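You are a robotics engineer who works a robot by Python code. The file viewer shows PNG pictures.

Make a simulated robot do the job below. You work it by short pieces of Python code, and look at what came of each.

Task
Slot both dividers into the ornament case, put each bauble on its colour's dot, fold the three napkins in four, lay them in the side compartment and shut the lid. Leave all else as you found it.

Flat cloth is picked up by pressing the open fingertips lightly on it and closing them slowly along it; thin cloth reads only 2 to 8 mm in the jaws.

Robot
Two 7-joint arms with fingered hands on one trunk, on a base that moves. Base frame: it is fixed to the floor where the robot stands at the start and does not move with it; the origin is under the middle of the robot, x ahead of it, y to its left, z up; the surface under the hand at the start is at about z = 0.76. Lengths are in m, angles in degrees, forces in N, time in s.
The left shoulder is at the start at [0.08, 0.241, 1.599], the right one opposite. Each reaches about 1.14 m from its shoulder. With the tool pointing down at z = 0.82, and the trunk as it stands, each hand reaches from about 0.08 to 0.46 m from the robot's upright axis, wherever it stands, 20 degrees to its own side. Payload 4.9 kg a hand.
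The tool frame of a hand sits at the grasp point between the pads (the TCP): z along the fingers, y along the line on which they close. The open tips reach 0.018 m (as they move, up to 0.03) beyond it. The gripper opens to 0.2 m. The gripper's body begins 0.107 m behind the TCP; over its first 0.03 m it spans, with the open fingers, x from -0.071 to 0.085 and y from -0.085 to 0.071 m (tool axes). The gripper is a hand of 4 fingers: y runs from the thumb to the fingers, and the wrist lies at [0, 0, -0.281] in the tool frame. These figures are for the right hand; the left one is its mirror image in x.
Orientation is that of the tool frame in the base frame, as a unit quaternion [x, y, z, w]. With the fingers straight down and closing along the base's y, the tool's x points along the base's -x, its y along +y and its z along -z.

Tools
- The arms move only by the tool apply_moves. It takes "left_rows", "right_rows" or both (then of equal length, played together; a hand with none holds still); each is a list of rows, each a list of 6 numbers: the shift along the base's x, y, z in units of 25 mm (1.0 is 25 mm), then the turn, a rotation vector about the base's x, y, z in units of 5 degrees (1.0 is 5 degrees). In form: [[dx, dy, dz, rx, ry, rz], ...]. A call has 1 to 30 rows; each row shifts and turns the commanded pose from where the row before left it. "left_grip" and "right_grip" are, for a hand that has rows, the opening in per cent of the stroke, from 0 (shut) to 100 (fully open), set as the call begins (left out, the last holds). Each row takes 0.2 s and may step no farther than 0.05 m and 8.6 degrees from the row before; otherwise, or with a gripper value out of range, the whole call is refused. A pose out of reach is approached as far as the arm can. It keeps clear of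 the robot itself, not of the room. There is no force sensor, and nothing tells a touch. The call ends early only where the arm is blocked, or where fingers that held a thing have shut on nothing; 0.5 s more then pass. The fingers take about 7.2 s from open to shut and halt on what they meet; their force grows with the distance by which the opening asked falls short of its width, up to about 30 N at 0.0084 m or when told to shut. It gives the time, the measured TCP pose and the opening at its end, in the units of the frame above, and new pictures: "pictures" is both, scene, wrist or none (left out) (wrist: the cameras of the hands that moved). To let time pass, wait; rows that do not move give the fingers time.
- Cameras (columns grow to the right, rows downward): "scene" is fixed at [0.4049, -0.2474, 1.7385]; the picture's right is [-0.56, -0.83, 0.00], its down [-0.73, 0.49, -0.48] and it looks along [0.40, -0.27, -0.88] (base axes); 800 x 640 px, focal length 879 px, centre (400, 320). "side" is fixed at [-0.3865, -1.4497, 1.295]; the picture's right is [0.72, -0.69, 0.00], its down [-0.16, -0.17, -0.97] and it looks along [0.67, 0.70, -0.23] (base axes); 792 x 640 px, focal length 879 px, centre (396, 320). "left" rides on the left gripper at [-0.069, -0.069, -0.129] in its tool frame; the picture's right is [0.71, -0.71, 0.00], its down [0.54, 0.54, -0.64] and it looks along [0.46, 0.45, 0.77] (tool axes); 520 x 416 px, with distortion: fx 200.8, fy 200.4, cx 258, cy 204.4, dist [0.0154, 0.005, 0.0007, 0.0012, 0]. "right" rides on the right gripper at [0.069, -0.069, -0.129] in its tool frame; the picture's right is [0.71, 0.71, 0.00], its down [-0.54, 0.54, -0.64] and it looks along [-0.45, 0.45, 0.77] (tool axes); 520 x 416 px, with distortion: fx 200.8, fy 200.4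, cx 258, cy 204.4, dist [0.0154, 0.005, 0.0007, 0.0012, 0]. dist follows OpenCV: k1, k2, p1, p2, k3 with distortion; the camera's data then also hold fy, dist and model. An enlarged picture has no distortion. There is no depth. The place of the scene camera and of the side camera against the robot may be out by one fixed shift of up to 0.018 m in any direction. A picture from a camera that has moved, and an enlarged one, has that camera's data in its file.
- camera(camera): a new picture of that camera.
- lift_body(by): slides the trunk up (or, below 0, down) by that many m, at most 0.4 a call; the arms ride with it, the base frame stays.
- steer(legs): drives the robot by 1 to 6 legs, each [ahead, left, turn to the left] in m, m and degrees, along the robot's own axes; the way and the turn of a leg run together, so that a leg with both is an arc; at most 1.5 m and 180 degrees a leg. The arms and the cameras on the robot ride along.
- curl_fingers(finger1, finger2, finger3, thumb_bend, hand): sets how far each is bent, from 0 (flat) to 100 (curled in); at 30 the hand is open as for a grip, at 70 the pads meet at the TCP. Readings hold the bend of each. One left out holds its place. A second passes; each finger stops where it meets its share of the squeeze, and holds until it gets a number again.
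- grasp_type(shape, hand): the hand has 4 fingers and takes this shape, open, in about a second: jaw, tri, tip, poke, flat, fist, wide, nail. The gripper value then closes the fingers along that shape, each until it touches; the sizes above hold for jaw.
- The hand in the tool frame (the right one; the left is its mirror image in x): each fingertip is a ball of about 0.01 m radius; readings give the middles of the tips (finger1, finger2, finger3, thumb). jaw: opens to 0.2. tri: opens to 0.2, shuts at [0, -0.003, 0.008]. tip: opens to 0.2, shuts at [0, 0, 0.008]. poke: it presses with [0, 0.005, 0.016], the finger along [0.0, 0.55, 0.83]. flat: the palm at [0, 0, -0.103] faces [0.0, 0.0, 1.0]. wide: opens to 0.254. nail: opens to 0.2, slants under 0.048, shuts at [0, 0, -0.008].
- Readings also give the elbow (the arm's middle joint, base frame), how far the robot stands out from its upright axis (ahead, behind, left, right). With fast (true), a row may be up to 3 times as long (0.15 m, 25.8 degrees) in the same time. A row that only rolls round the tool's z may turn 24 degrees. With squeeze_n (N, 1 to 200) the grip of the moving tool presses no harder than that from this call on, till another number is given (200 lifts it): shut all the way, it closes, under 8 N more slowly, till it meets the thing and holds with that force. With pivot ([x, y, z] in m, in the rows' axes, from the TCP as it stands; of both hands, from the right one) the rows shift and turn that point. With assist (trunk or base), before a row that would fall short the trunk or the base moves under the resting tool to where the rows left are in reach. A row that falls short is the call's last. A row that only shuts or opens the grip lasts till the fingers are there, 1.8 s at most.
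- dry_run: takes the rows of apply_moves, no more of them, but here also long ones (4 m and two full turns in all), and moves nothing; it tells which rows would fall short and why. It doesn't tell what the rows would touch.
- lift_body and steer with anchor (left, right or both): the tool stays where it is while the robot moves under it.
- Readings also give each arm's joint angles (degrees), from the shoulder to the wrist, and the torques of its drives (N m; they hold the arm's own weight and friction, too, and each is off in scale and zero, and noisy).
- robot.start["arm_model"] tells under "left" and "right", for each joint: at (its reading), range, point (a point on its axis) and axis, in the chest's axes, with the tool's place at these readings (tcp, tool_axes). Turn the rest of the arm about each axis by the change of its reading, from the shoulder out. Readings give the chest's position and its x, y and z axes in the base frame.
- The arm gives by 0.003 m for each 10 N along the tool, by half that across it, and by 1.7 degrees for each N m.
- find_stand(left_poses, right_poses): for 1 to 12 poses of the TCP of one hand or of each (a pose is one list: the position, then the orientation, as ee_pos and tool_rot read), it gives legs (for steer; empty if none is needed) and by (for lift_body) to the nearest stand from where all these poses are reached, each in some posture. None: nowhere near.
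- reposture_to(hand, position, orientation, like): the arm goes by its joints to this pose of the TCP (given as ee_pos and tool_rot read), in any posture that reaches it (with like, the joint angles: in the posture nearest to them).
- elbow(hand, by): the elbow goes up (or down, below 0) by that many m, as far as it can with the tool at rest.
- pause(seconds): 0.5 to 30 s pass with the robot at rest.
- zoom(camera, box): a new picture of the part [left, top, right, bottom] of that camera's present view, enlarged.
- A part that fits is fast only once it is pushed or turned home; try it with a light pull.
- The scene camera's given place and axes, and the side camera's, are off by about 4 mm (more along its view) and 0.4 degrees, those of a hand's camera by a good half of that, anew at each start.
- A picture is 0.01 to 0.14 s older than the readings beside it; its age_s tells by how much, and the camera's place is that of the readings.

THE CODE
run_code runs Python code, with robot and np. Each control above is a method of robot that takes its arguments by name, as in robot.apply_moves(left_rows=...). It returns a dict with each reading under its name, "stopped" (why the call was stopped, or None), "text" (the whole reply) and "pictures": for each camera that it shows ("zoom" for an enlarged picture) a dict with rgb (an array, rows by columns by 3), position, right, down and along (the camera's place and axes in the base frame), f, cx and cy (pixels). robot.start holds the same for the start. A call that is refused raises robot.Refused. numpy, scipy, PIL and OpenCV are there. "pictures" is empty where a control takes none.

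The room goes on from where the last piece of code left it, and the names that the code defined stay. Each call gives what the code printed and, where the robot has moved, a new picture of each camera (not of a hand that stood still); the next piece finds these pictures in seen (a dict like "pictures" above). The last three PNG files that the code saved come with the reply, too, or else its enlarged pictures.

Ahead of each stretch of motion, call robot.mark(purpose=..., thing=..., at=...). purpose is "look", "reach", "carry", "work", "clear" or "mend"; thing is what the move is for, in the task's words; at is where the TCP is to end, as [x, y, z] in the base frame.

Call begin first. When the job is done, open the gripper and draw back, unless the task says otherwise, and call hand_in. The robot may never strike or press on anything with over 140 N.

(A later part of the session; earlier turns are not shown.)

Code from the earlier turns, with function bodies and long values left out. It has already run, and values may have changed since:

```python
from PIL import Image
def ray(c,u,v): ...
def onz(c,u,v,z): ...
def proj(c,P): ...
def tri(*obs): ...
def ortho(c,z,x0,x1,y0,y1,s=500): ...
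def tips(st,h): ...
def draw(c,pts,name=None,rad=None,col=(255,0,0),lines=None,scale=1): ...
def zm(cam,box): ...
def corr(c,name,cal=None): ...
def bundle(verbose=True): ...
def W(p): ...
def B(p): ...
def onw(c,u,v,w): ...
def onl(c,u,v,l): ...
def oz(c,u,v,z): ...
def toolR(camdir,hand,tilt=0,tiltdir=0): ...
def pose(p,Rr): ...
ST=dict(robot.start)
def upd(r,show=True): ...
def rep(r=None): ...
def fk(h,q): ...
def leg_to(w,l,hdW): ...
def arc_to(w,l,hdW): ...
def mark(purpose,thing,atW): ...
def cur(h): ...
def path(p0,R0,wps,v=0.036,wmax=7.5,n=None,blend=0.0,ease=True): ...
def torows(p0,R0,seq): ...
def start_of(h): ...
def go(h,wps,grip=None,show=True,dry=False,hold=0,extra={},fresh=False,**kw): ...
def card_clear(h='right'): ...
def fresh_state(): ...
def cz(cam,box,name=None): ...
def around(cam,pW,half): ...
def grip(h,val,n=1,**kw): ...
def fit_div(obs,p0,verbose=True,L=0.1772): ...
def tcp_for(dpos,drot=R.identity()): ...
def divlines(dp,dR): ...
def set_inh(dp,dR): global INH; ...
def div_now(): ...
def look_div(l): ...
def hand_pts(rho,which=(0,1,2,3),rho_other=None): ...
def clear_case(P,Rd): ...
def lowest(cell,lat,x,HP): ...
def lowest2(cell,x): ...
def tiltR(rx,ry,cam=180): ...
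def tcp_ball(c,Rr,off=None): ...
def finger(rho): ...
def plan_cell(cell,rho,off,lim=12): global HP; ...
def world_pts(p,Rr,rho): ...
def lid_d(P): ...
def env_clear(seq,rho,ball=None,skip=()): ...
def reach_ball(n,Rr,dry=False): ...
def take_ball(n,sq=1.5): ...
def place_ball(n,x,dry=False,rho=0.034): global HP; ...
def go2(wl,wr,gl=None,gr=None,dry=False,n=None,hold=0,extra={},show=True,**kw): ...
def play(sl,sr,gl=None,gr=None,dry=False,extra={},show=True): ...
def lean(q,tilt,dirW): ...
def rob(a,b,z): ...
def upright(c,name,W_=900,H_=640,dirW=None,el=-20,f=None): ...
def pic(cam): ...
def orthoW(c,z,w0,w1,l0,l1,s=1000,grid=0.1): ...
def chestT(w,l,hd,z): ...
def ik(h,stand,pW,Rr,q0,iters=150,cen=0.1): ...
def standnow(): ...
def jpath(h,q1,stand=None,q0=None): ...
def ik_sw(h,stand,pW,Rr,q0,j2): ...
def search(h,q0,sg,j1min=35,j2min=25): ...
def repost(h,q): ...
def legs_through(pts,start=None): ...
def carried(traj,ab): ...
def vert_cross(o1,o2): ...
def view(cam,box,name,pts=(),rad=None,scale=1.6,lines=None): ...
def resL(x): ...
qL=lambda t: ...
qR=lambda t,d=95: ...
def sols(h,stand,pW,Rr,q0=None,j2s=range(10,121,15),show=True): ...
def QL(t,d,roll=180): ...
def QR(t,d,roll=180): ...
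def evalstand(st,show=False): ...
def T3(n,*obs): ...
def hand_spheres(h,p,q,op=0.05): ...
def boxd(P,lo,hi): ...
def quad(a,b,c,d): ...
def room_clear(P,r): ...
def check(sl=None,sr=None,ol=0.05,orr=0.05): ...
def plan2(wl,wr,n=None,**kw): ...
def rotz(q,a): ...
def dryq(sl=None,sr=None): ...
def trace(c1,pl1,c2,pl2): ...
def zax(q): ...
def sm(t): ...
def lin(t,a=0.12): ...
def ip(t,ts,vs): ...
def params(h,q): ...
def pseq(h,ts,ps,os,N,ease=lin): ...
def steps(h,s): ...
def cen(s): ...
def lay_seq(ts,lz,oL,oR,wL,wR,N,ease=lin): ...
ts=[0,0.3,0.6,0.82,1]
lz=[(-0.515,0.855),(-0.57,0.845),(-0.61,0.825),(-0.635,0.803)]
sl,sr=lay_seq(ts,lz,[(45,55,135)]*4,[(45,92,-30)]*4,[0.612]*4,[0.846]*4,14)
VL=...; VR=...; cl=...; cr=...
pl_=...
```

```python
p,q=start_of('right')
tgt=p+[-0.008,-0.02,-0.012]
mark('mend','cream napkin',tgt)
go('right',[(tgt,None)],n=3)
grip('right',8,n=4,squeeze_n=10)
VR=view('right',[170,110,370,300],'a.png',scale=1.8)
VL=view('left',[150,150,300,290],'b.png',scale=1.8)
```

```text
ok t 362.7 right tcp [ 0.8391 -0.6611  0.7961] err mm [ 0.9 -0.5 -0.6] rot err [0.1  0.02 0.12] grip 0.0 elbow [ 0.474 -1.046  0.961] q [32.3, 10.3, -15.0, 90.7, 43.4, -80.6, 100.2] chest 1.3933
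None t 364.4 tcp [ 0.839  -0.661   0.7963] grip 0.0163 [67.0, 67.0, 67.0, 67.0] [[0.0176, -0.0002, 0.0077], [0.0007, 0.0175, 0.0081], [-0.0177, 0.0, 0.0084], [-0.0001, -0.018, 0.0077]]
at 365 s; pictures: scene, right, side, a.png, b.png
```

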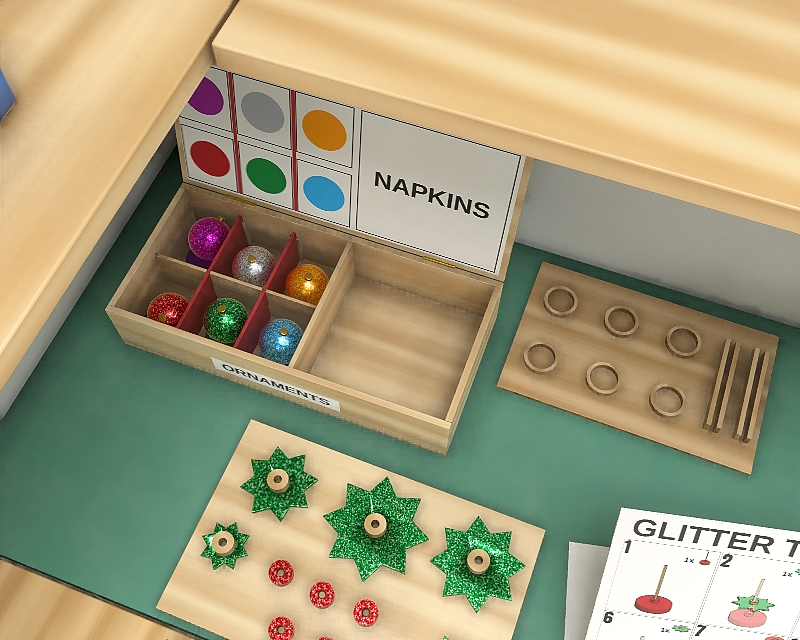

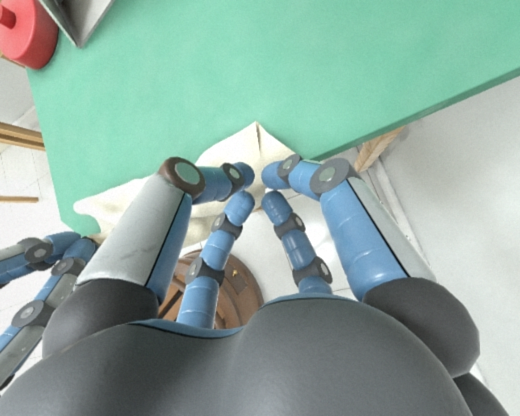

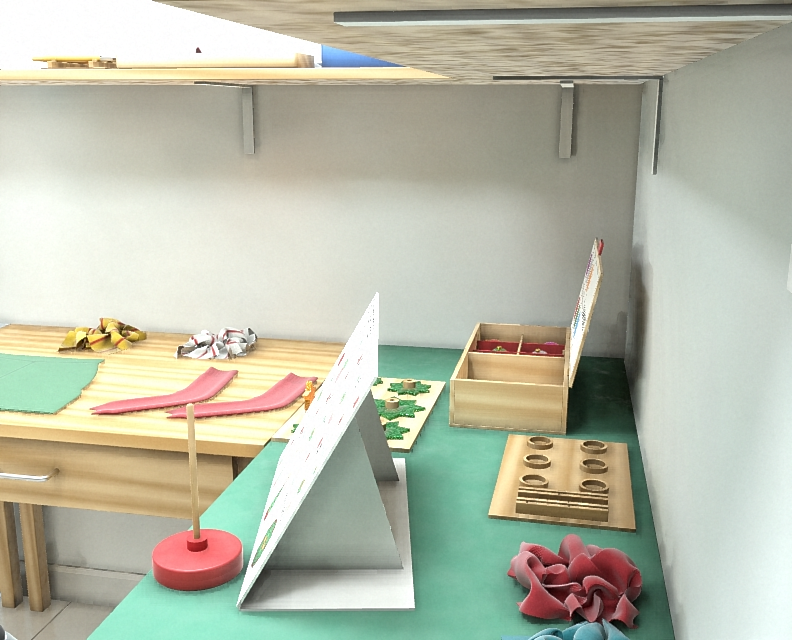

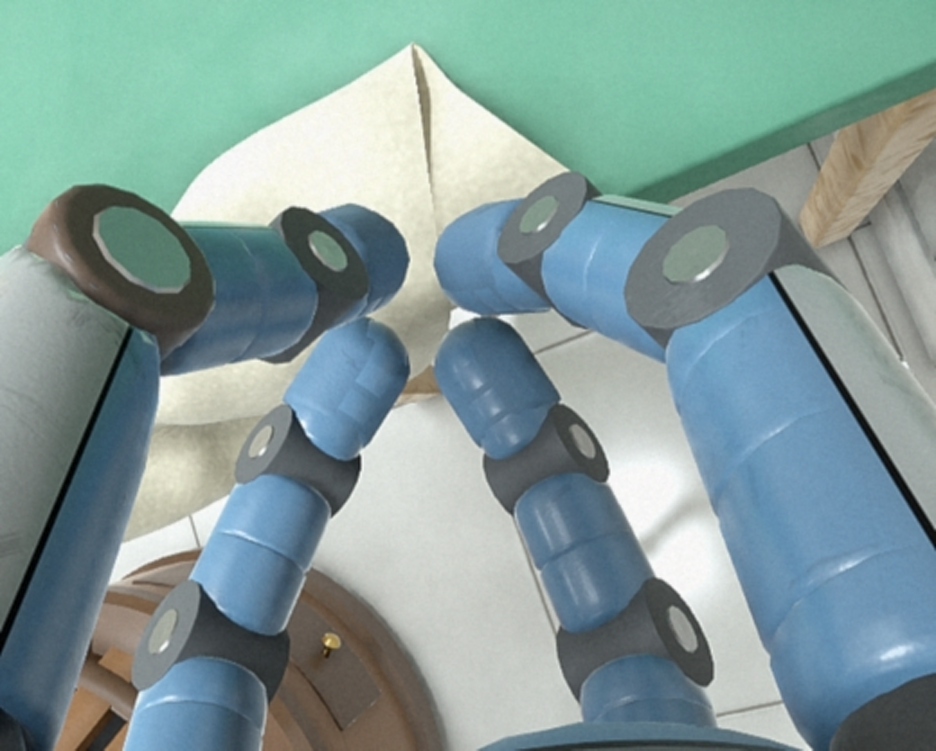

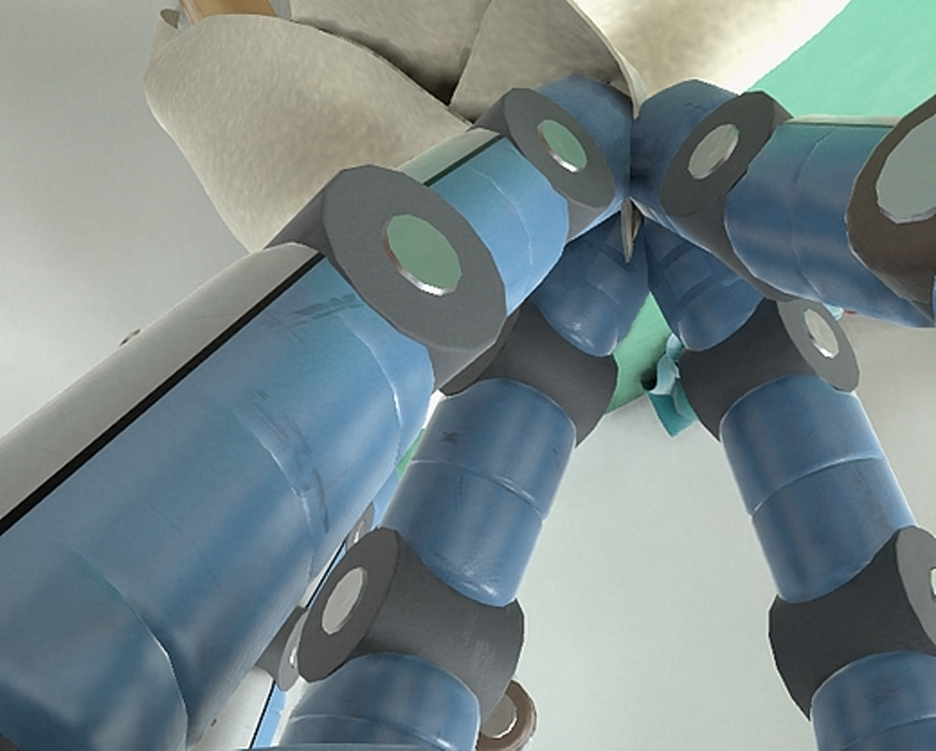

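```python
pl,ql=start_of('left');pr,qr=start_of('right');ol=params('left',ql);orr=list(params('right',qr));orr[2]-=360
N=18
sl=pseq('left',[0,0.4,1],[pl,(0.655,-0.585,0.93),(0.715,-0.53,1.17)],[ol,(52,52,135),(65,45,135)],N)
sr=pseq('right',[0,0.4,1],[pr,(0.86,-0.73,0.83),(0.865,-0.70,0.93)],[orr,(60,96,-20),(92,108,0)],N)
print(steps('left',sl),steps('right',sr));check(sl,sr,0,0.04)
if dryq(sl,sr):
    mark('mend','cream napkin',sl[-1][0])
    play(sl,sr,gr=20,extra=dict(squeeze_n=12))
    print(ST['left_fingertips'])
    VS=view('side',[100,200,480,640],'a.png',scale=1.2)
    VR=view('right',[80,0,400,256],'b.png',scale=1.8)
```

```text
(np.float64(0.029), np.float64(1.7)) (np.float64(0.017), np.float64(4.7))
clear: {'Ltable': (0.029, 0), 'Lshelf': (0.077, 17), 'Rtable': (0.024, 0)}
18 every row is in reach
ok t 369.4 chest 1.3937
  left tcp [ 0.7149 -0.5315  1.1701] err mm [-0.1 -1.5  0.1] rot 0.1 grip 0.0 elbow [ 0.257 -0.922  1.058] q [90.1, -38.9, -117.5, 117.8, -48.1, -63.1, -87.4]
  right tcp [ 0.8655 -0.6998  0.9298] err mm [ 0.5  0.2 -0.2] rot 0.3 grip 0.04 elbow [ 0.549 -1.058  0.987] q [38.8, 19.8, -8.5, 67.4, 94.4, -95.0, 42.1]
[[-0.0109, 0.003, 0.0131], [0.0008, 0.0104, 0.0108], [0.0099, 0.0004, 0.0109], [0.0005, -0.0086, 0.0091]]
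at 371 s; pictures: scene, right, left, side, a.png, b.png
```

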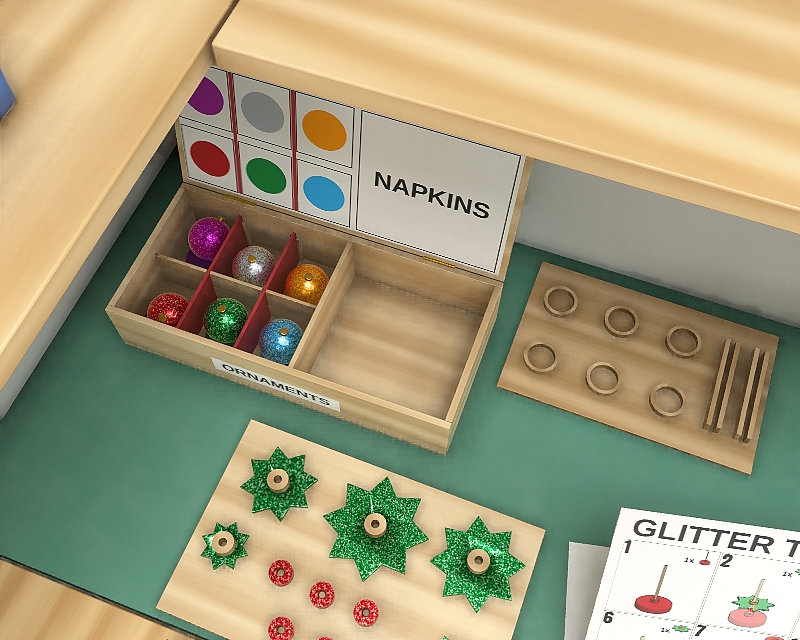

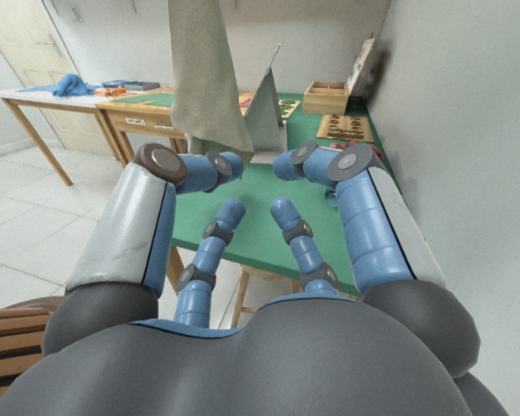

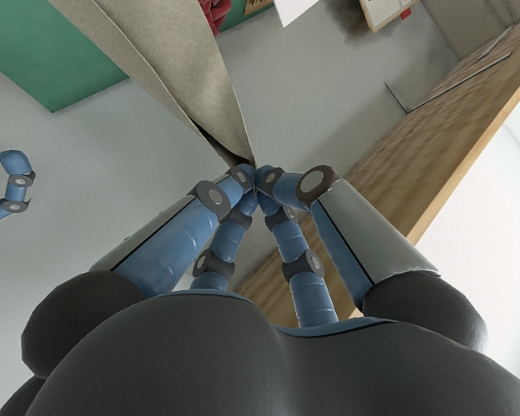

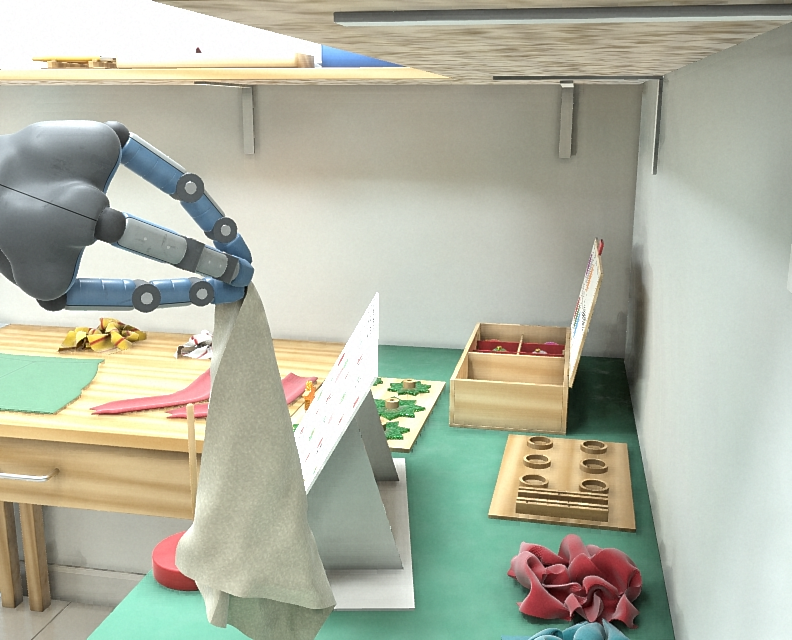

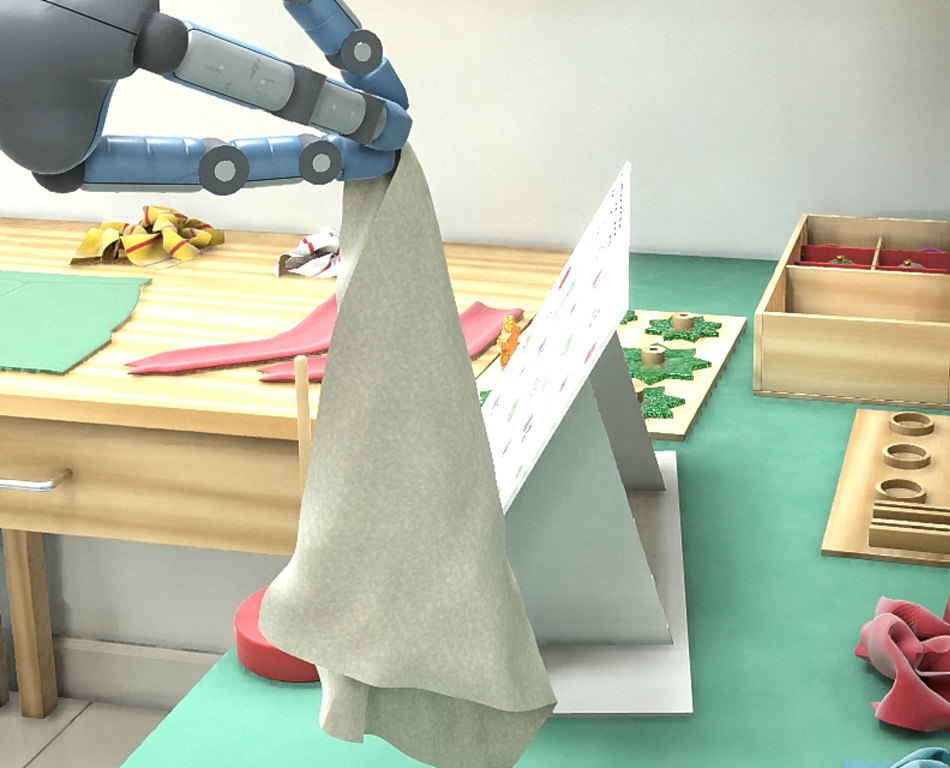

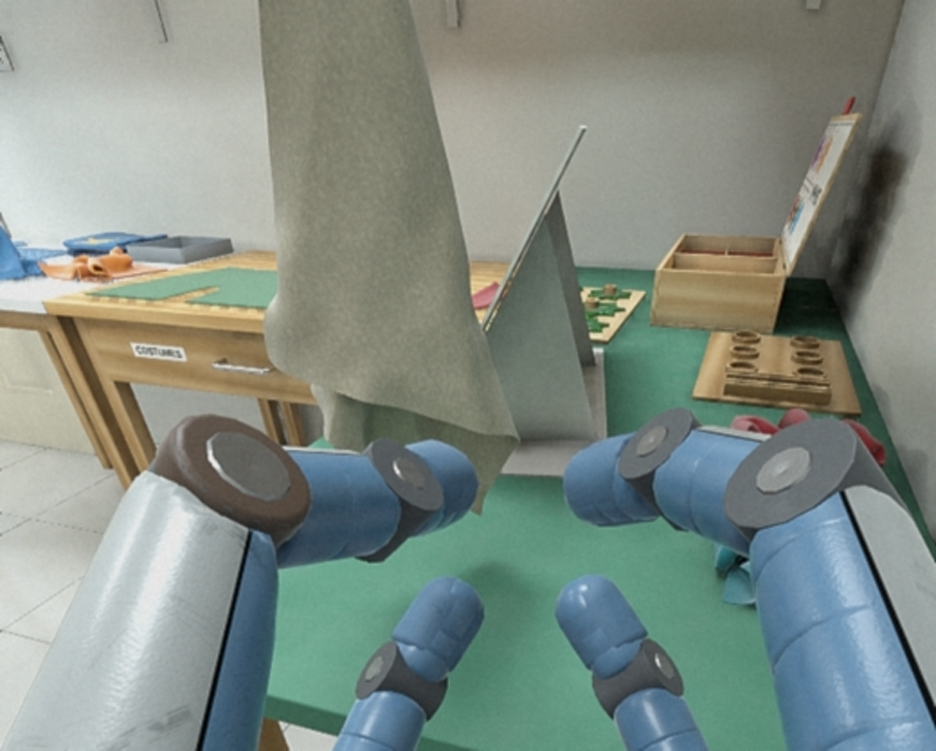

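```python
VS=view('side',[150,500,350,640],'a.png',scale=1.2)
VR=view('right',[150,70,280,190],'b.png',scale=1.8)
VL=view('left',[0,0,280,200],'c.png',scale=1.8)
```

```text
at 376 s; pictures: a.png, b.png, c.png
```

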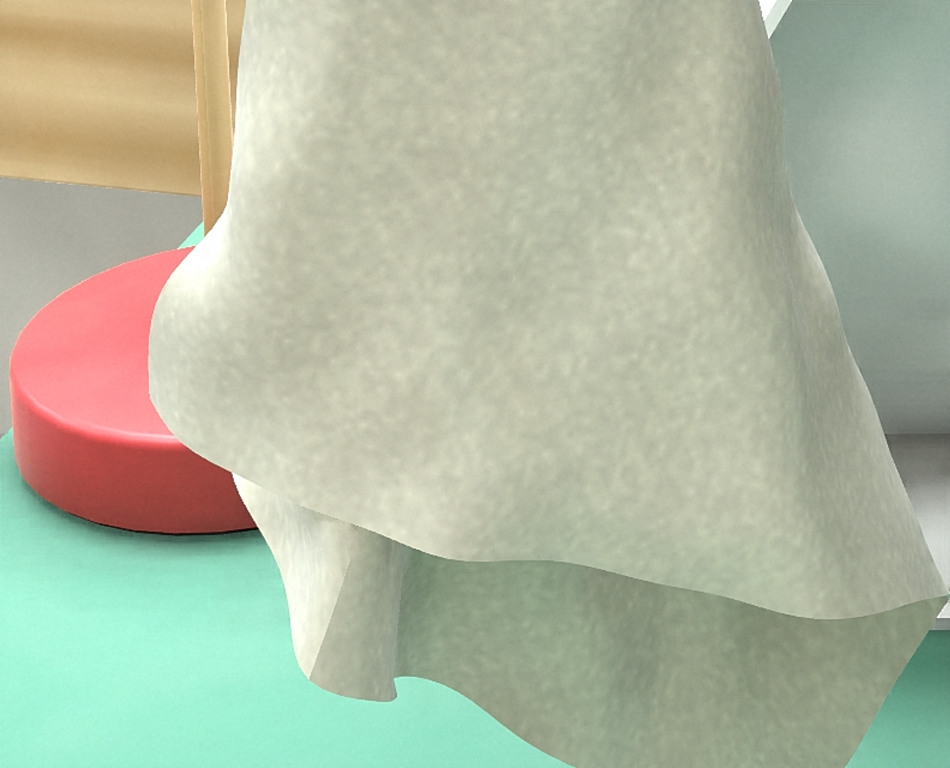

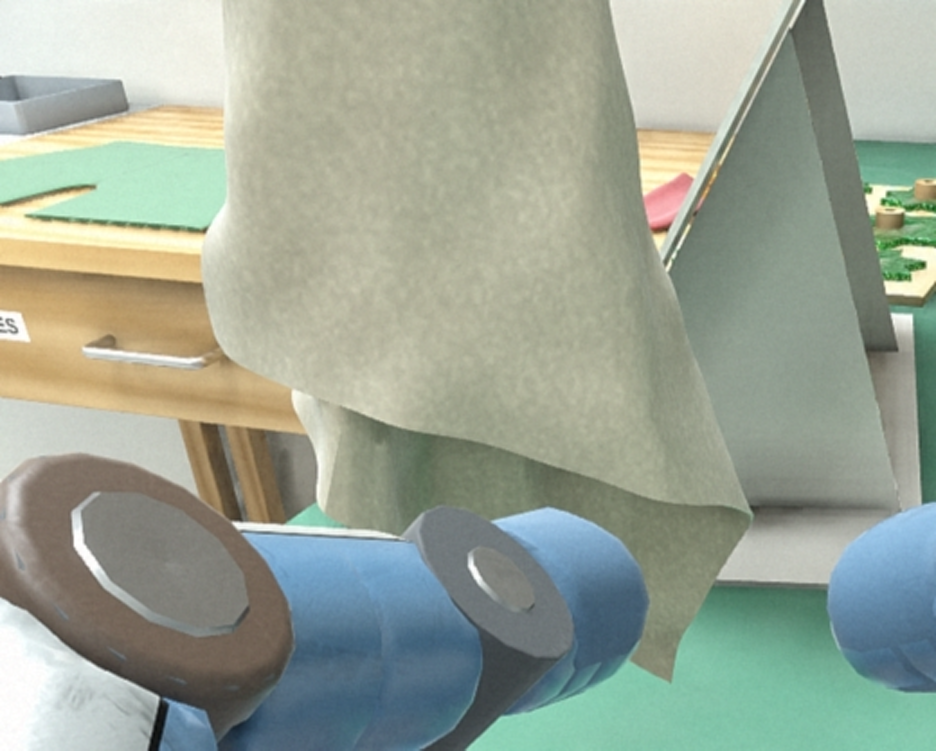

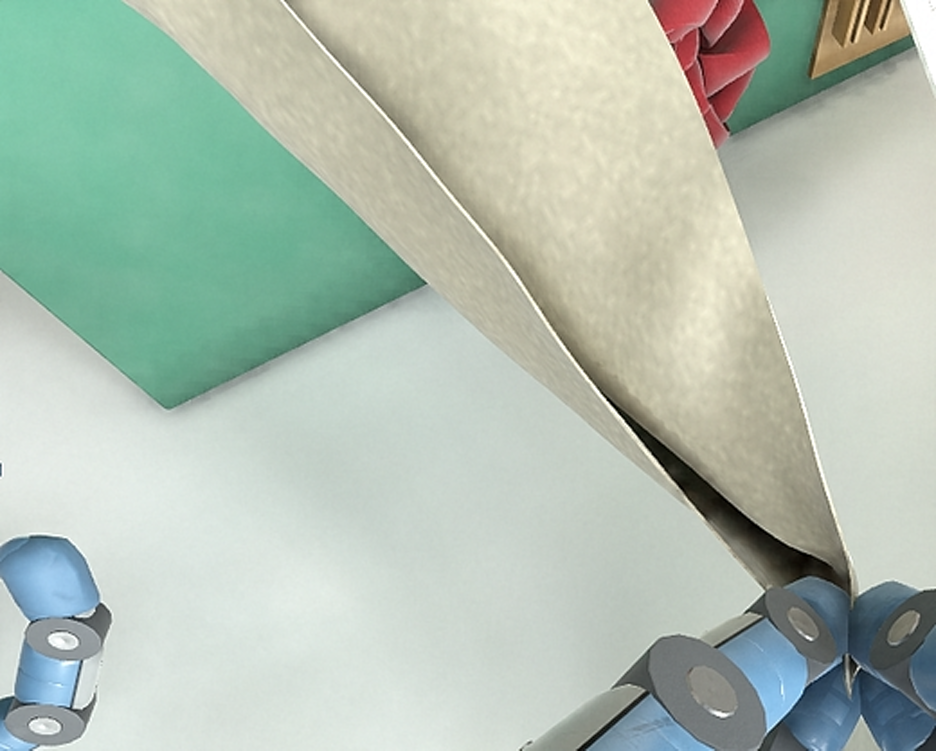

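```python
T3('flap',(VS,310,680),(VR,317,503))
T3('flaptop',(VS,350,565),(VR,338,420))
T3('bulge',(VS,233,475),(VR,292,392))
T3('curl',(VS,152,400),(VR,215,335))
T3('fold',(VS,948,596),(VR,752,515))
T3('mid',(VS,450,559),(VR,400,427))
for l in(-0.56,-0.54,-0.52,-0.5,-0.48): 
    p=onl(VR,670,681,l);print(p.round(3),round(np.linalg.norm(p-cur('left')[0]),3))
st=standnow()
for nm,p,q in[('spin',(0.66,-0.53,1.14),QL(25,30,260)),('spin2',(0.68,-0.53,1.15),QL(35,60,230))]:
    print(nm);sols('left',st,p,q,q0=np.array([20,70,-80,100,50,-80,50.]))
```

```text
flap [ 0.718  -0.5745  0.8978] [0.4 0.4] d from L 0.276 R 0.196
flaptop [ 0.7235 -0.5677  0.9162] [0.3 0.3] d from L 0.257 R 0.194
bulge [ 0.6877 -0.5346  0.9092] [0.4 0.4] d from L 0.262 R 0.244
curl [ 0.6781 -0.5462  0.9276] [1.6 1.6] d from L 0.246 R 0.242
fold [ 0.7991 -0.4712  0.8615] [0.6 0.6] d from L 0.325 R 0.248
mid [ 0.7381 -0.5627  0.9151] [0.8 0.8] d from L 0.258 R 0.188
[ 0.804 -0.56   0.853] 0.33
[ 0.796 -0.54   0.841] 0.339
[ 0.788 -0.52   0.828] 0.35
[ 0.78  -0.5    0.815] 0.363
[ 0.772 -0.48   0.802] 0.376
spin
    [  13.   54.  -57.  112.   36. -115.   85.] elbow [ 0.26 -0.44  1.15] margin 0.0 j 6
    [  22.   70.  -74.  112.   52. -102.   99.] elbow [ 0.24 -0.37  1.25] margin 13.0 j 6
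    [ 24.  85. -86. 112.  63. -88. 108.] elbow [ 0.23 -0.34  1.36] margin 27.0 j 6
    [ 24. 100. -98. 112.  72. -73. 114.] elbow [ 0.23 -0.34  1.47] margin 24.0 j 2
    [  20.  115. -111.  112.   80.  -57.  118.] elbow [ 0.24 -0.38  1.57] margin 9.0 j 2
spin2
    [  11.   71.  -76.  107.   38. -115.   98.] elbow [ 0.3  -0.41  1.26] margin 0.0 j 6
    [  13.   85.  -88.  107.   52. -104.  109.] elbow [ 0.3  -0.38  1.36] margin 11.0 j 6
    [  12.  100. -100.  107.   64.  -90.  118.] elbow [ 0.3  -0.39  1.46] margin 24.0 j 2
    [   7.  115. -115.  107.   75.  -75.  124.] elbow [ 0.31 -0.44  1.57] margin 9.0 j 2
at 376 s; pictures: none, as the robot has not moved
```

```python
VS1=view('side',[130,260,380,640],'a.png',scale=1.3)
VR1=view('right',[120,0,290,190],'b.png',scale=1.8)
print(W(pic('left')['position']),W(pic('right')['position']))
```

```text
[ 0.5646 -0.5861  1.163 ] [ 0.908  -0.8257  1.0248]
at 382 s; pictures: a.png, b.png
```

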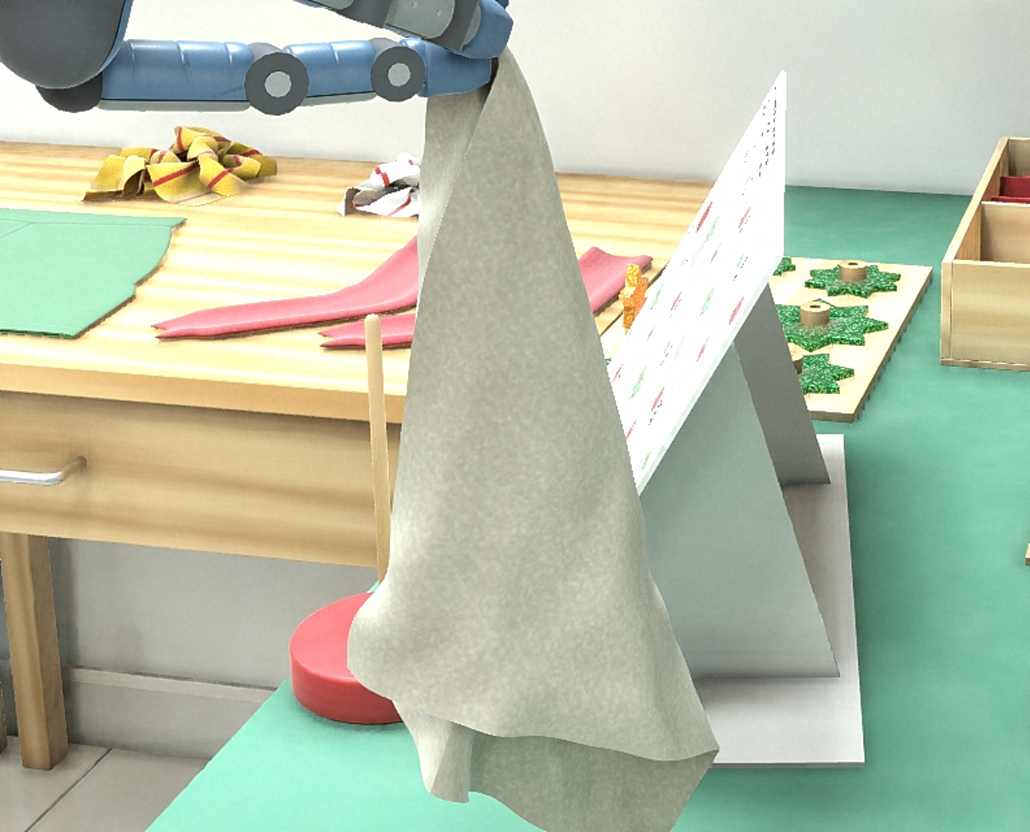

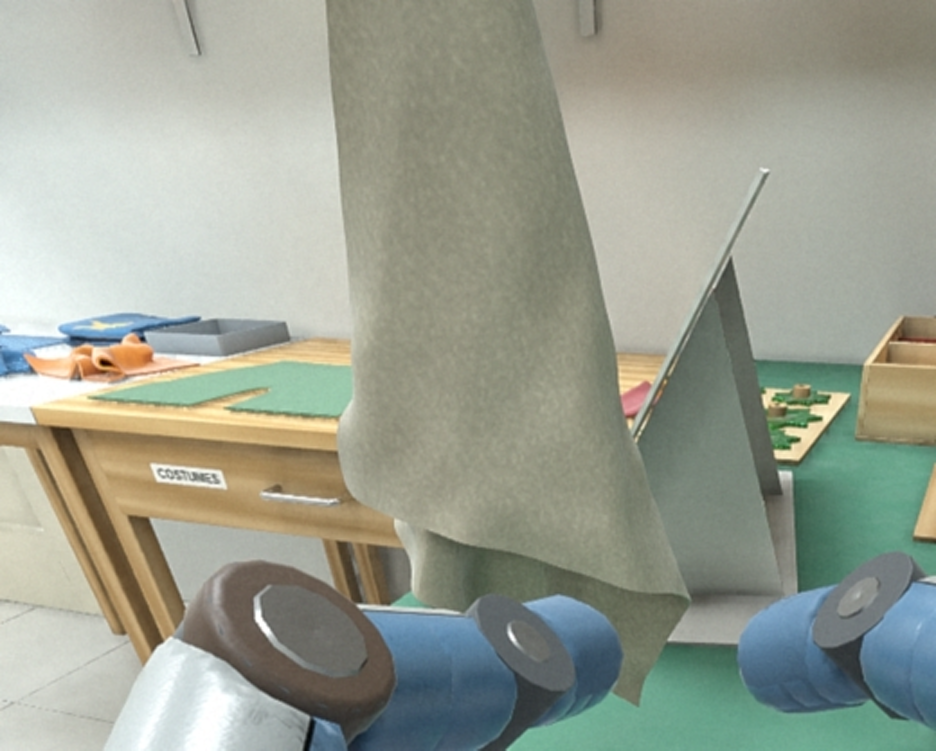

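```python
st=standnow()
for p,q in[((0.69,-0.52,1.15),QL(35,35,225)),((0.70,-0.52,1.16),QL(45,45,215))]:
    S=sols('left',st,p,q,q0=np.array([20,70,-80,100,50,-80,50.]),j2s=(60,75))
    for qq,e,m in S:
        dev,sink,T,E=jpath('left',qq);print(round(dev,3),round(sink,3));print(T[::4].round(2).tolist())
q1=QL(40,45,215)
sl=path(*start_of('left'),[((0.70,-0.52,1.16),q1)]);check(sl,None,0,0.04);dryq(sl,None)
```

```text
[  17.   60.  -67.  112.   32. -107.   60.] elbow [ 0.25 -0.41  1.18] margin 8.0 j 6
    [ 21.  75. -81. 112.  45. -96.  74.] elbow [ 0.24 -0.36  1.28] margin 19.0 j 6
0.312 0.292
[[0.71, -0.53, 1.18], [0.67, -0.6, 0.98], [0.6, -0.58, 0.87], [0.58, -0.51, 0.87], [0.63, -0.48, 0.98], [0.69, -0.52, 1.15]]
0.309 0.292
[[0.71, -0.53, 1.18], [0.68, -0.61, 0.98], [0.61, -0.59, 0.87], [0.59, -0.52, 0.87], [0.63, -0.48, 0.98], [0.69, -0.52, 1.15]]
    [  14.   60.  -71.  113.   19. -109.   60.] elbow [ 0.27 -0.42  1.18] margin 6.0 j 6
    [  17.   75.  -84.  113.   33. -102.   75.] elbow [ 0.27 -0.37  1.28] margin 13.0 j 6
0.317 0.292
[[0.71, -0.53, 1.18], [0.66, -0.6, 0.98], [0.6, -0.58, 0.88], [0.58, -0.52, 0.88], [0.63, -0.48, 0.99], [0.7, -0.52, 1.16]]
0.321 0.298
[[0.71, -0.53, 1.18], [0.67, -0.61, 0.98], [0.61, -0.59, 0.87], [0.59, -0.52, 0.88], [0.63, -0.48, 0.98], [0.7, -0.52, 1.16]]
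clear: {'Lshelf': (0.049, 8)}
13 every row is in reach
at 386 s; pictures: scene, side
```

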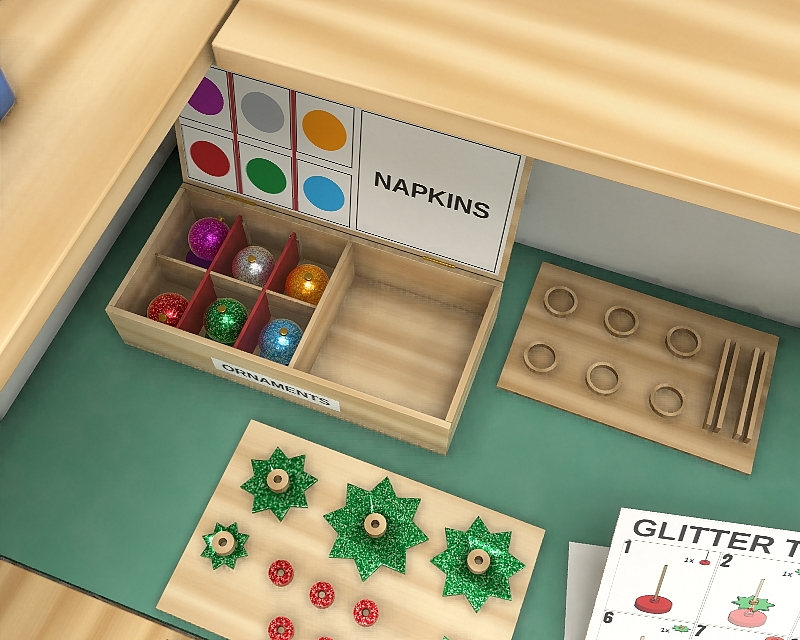

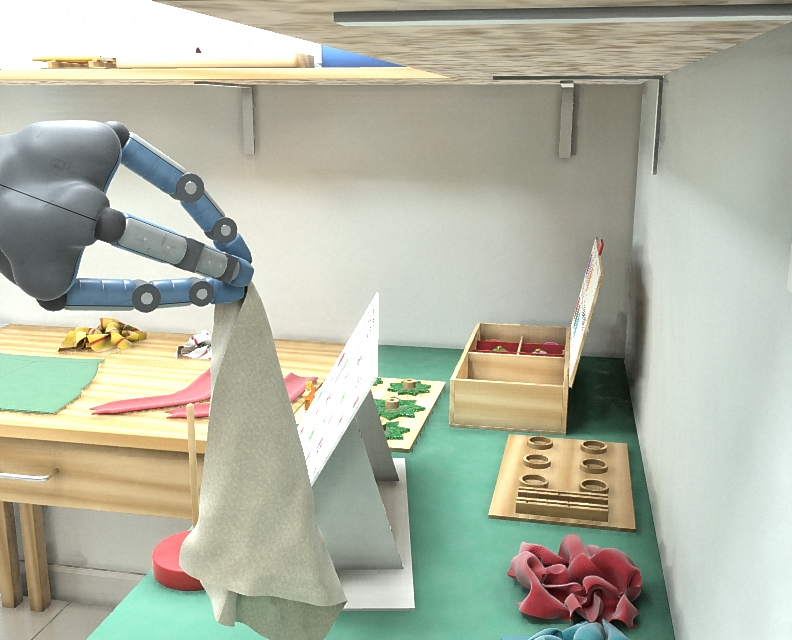

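```python
mark('mend','cream napkin',(0.70,-0.52,1.17))
q1=QL(40,45,220)
go('left',[((0.70,-0.52,1.17),q1)],hold=2)
VS=view('side',[100,260,420,640],'a.png',scale=1.3)
VR=view('right',[100,0,320,200],'b.png',scale=1.8)
VL=view('left',[100,0,420,220],'c.png',scale=1.8)
```

```text
ok t 390.2 left tcp [ 0.7003 -0.5219  1.17  ] err mm [ 0.3 -1.9  0. ] rot err [0.19 0.37 0.14] grip 0.0 elbow [ 0.36  -0.944  1.181] q [98.6, -59.2, -115.5, 112.1, -56.8, -83.4, -18.3] chest 1.3942
at 392 s; pictures: scene, left, side, a.png, b.png, c.png
```

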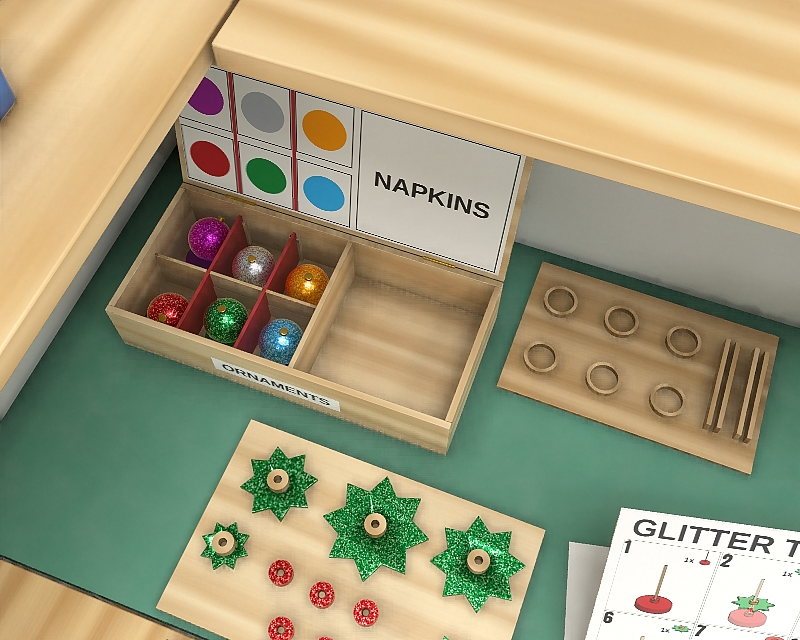

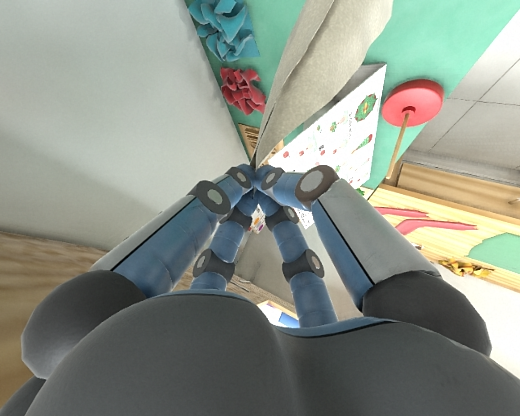

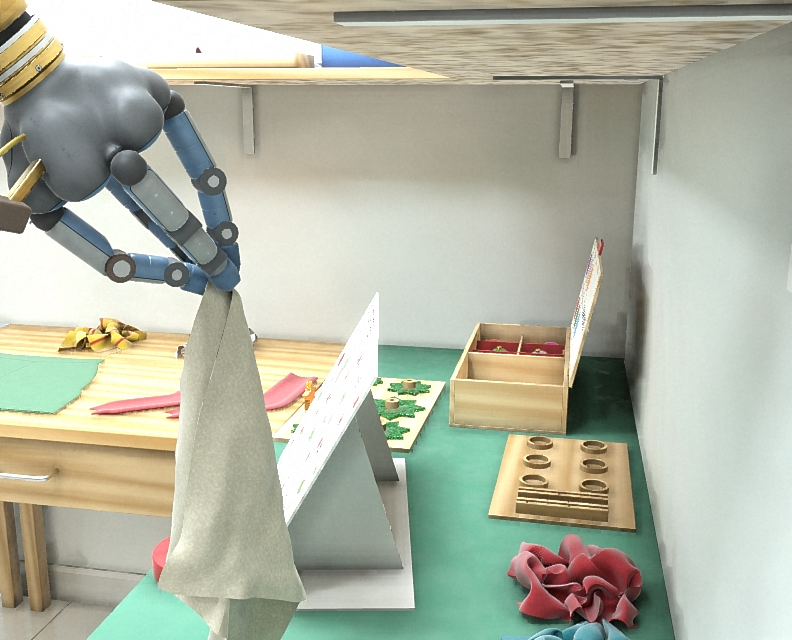

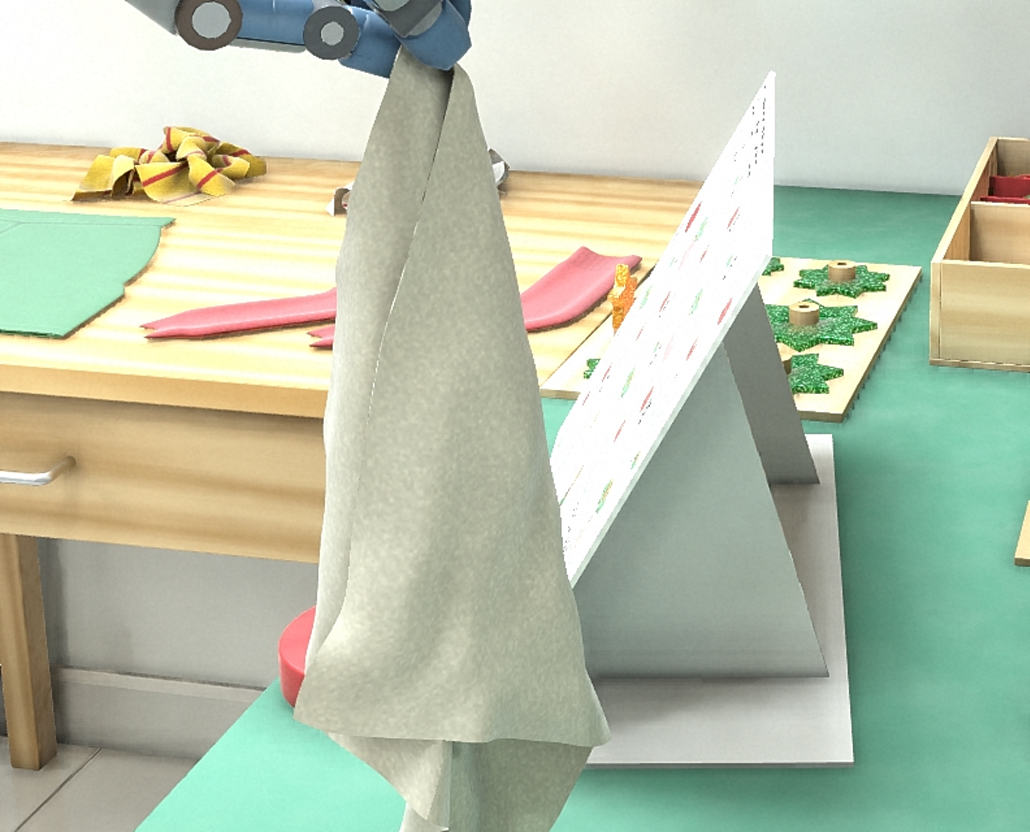

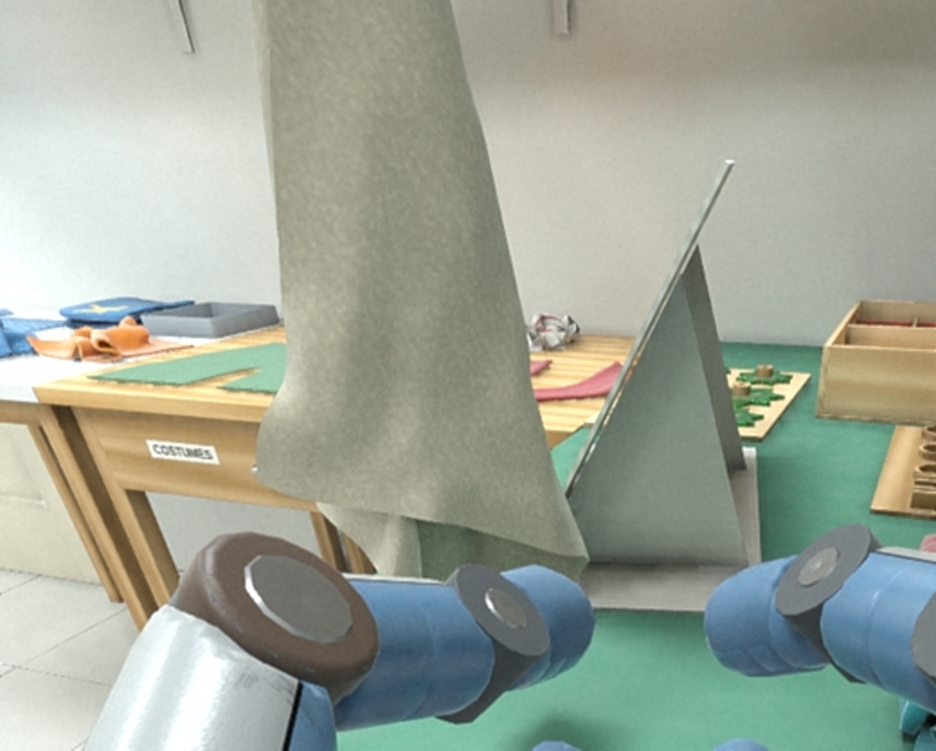

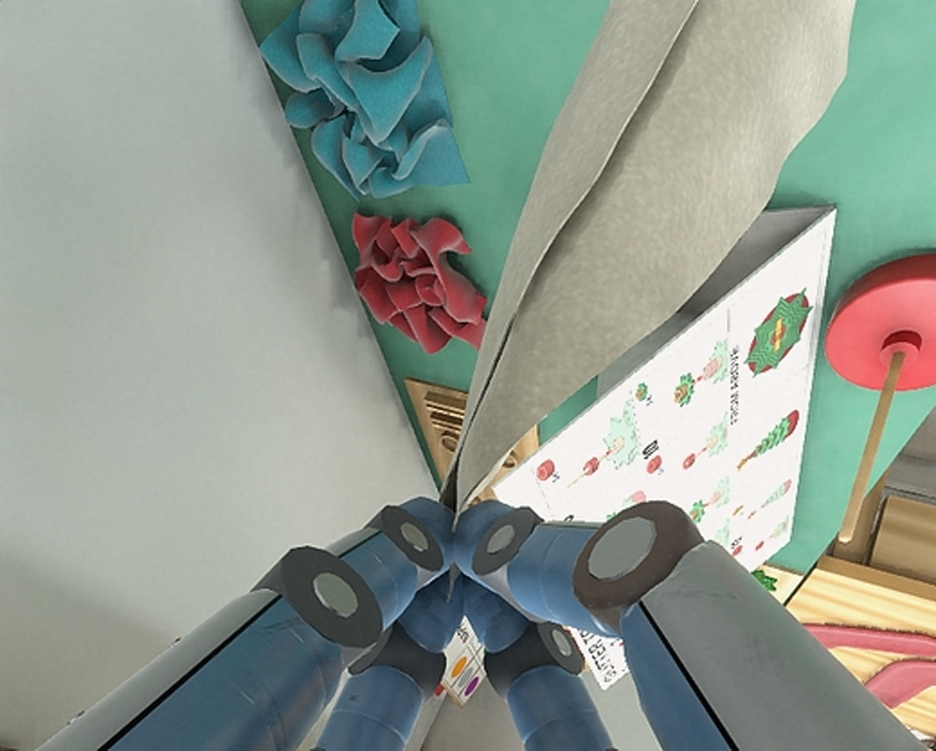

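```python
r=upd(robot.elbow(hand='left',by=-0.25),False);print(r['stopped'],r['text'][:300]);rep()
```

```text
None time: 392.8
left_ee_pos: [-0.0263, -0.8729, 1.1705]
left_tool_rot: [0.745, 0.573, 0.231, 0.252]
left_grip_width: 0.0
left_shape: jaw
left_bend: [67.0, 68.0, 68.0, 70.0]
left_fingertips: [[-0.0097, 0.0027, 0.0135], [0.0008, 0.0104, 0.0108], [0.0099, 0.0004, 0.0109], [0.0005, -0.0086, 0.0091]]
left_jo
t 392.8 base W [ 0.134 -0.964] hd 43.7 chest z 1.3939
left tcp [ 0.7003 -0.5218  1.1705] grip 0.0 elbow [ 0.349 -0.882  1.121] q [106.3, -49.1, -128.9, 112.4, -49.0, -93.5, -10.5]
right tcp [ 0.866  -0.7002  0.9295] grip 0.04 elbow [ 0.549 -1.058  0.987] q [38.8, 19.8, -8.5, 67.4, 94.4, -95.1, 42.1]
at 393 s; pictures: scene, side
```

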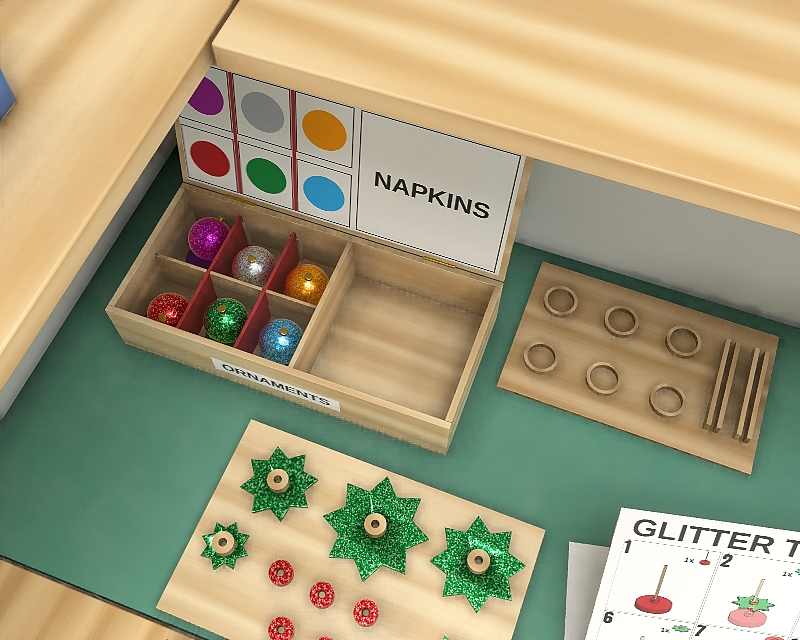

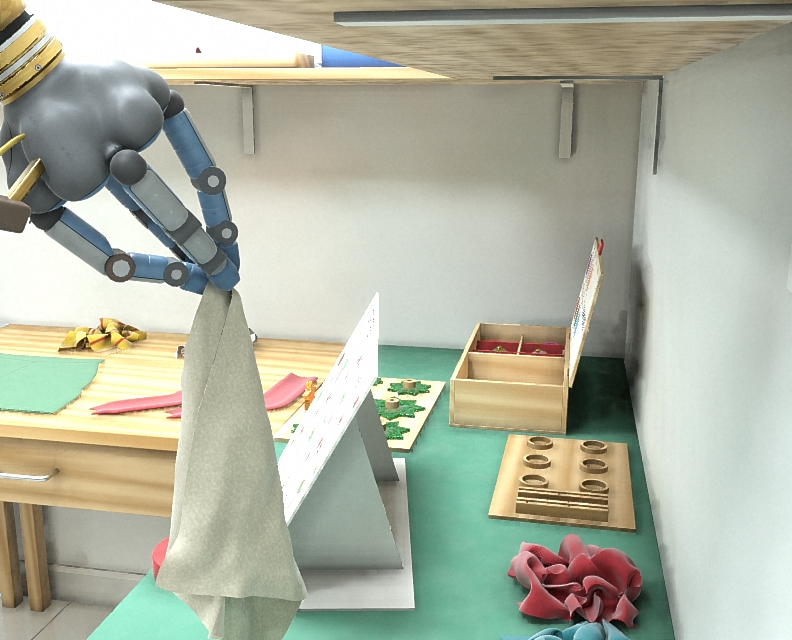

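```python
K1=T3('K1',(VS,295,717),(VR,257,478))
E=trace(VS,[(440,130),(405,260),(375,390),(352,520)],VL,[(457,470),(500,360),(540,260),(600,175),(640,100),(697,0)])
T3('f',(VS,608,740),(VR,587,555))
q=QR(97,35,0)
pr,qr=start_of('right');orr=params('right',qr);orr=(orr[0],orr[1],0)
sr=pseq('right',[0,0.55,1],[pr,(0.70,-0.68,0.94),(0.605,-0.60,0.945)],[orr,(95,65,0),(97,32,0)],16)
print(steps('right',sr));check(None,sr,0,0.04);dryq(None,sr)
```

```text
K1 [ 0.6841 -0.5966  0.9355] [0.9 0.9] d from L 0.247 R 0.209
(440, 130) [ 0.7169 -0.5239  1.1289] 0.2
(405, 260) [ 0.7113 -0.5464  1.0873] 0.2
(375, 390) [ 0.7022 -0.5566  1.0424] 0.1
(352, 520) [ 0.6965 -0.5636  0.9973] 2.5
f [ 0.7574 -0.4696  0.8626] [1.7 1.7] d from L 0.317 R 0.264
(np.float64(0.024), np.float64(5.7))
clear: {'Lshelf': (0.044, 15)}
16 every row is in reach
at 393 s; pictures: scene, side
```

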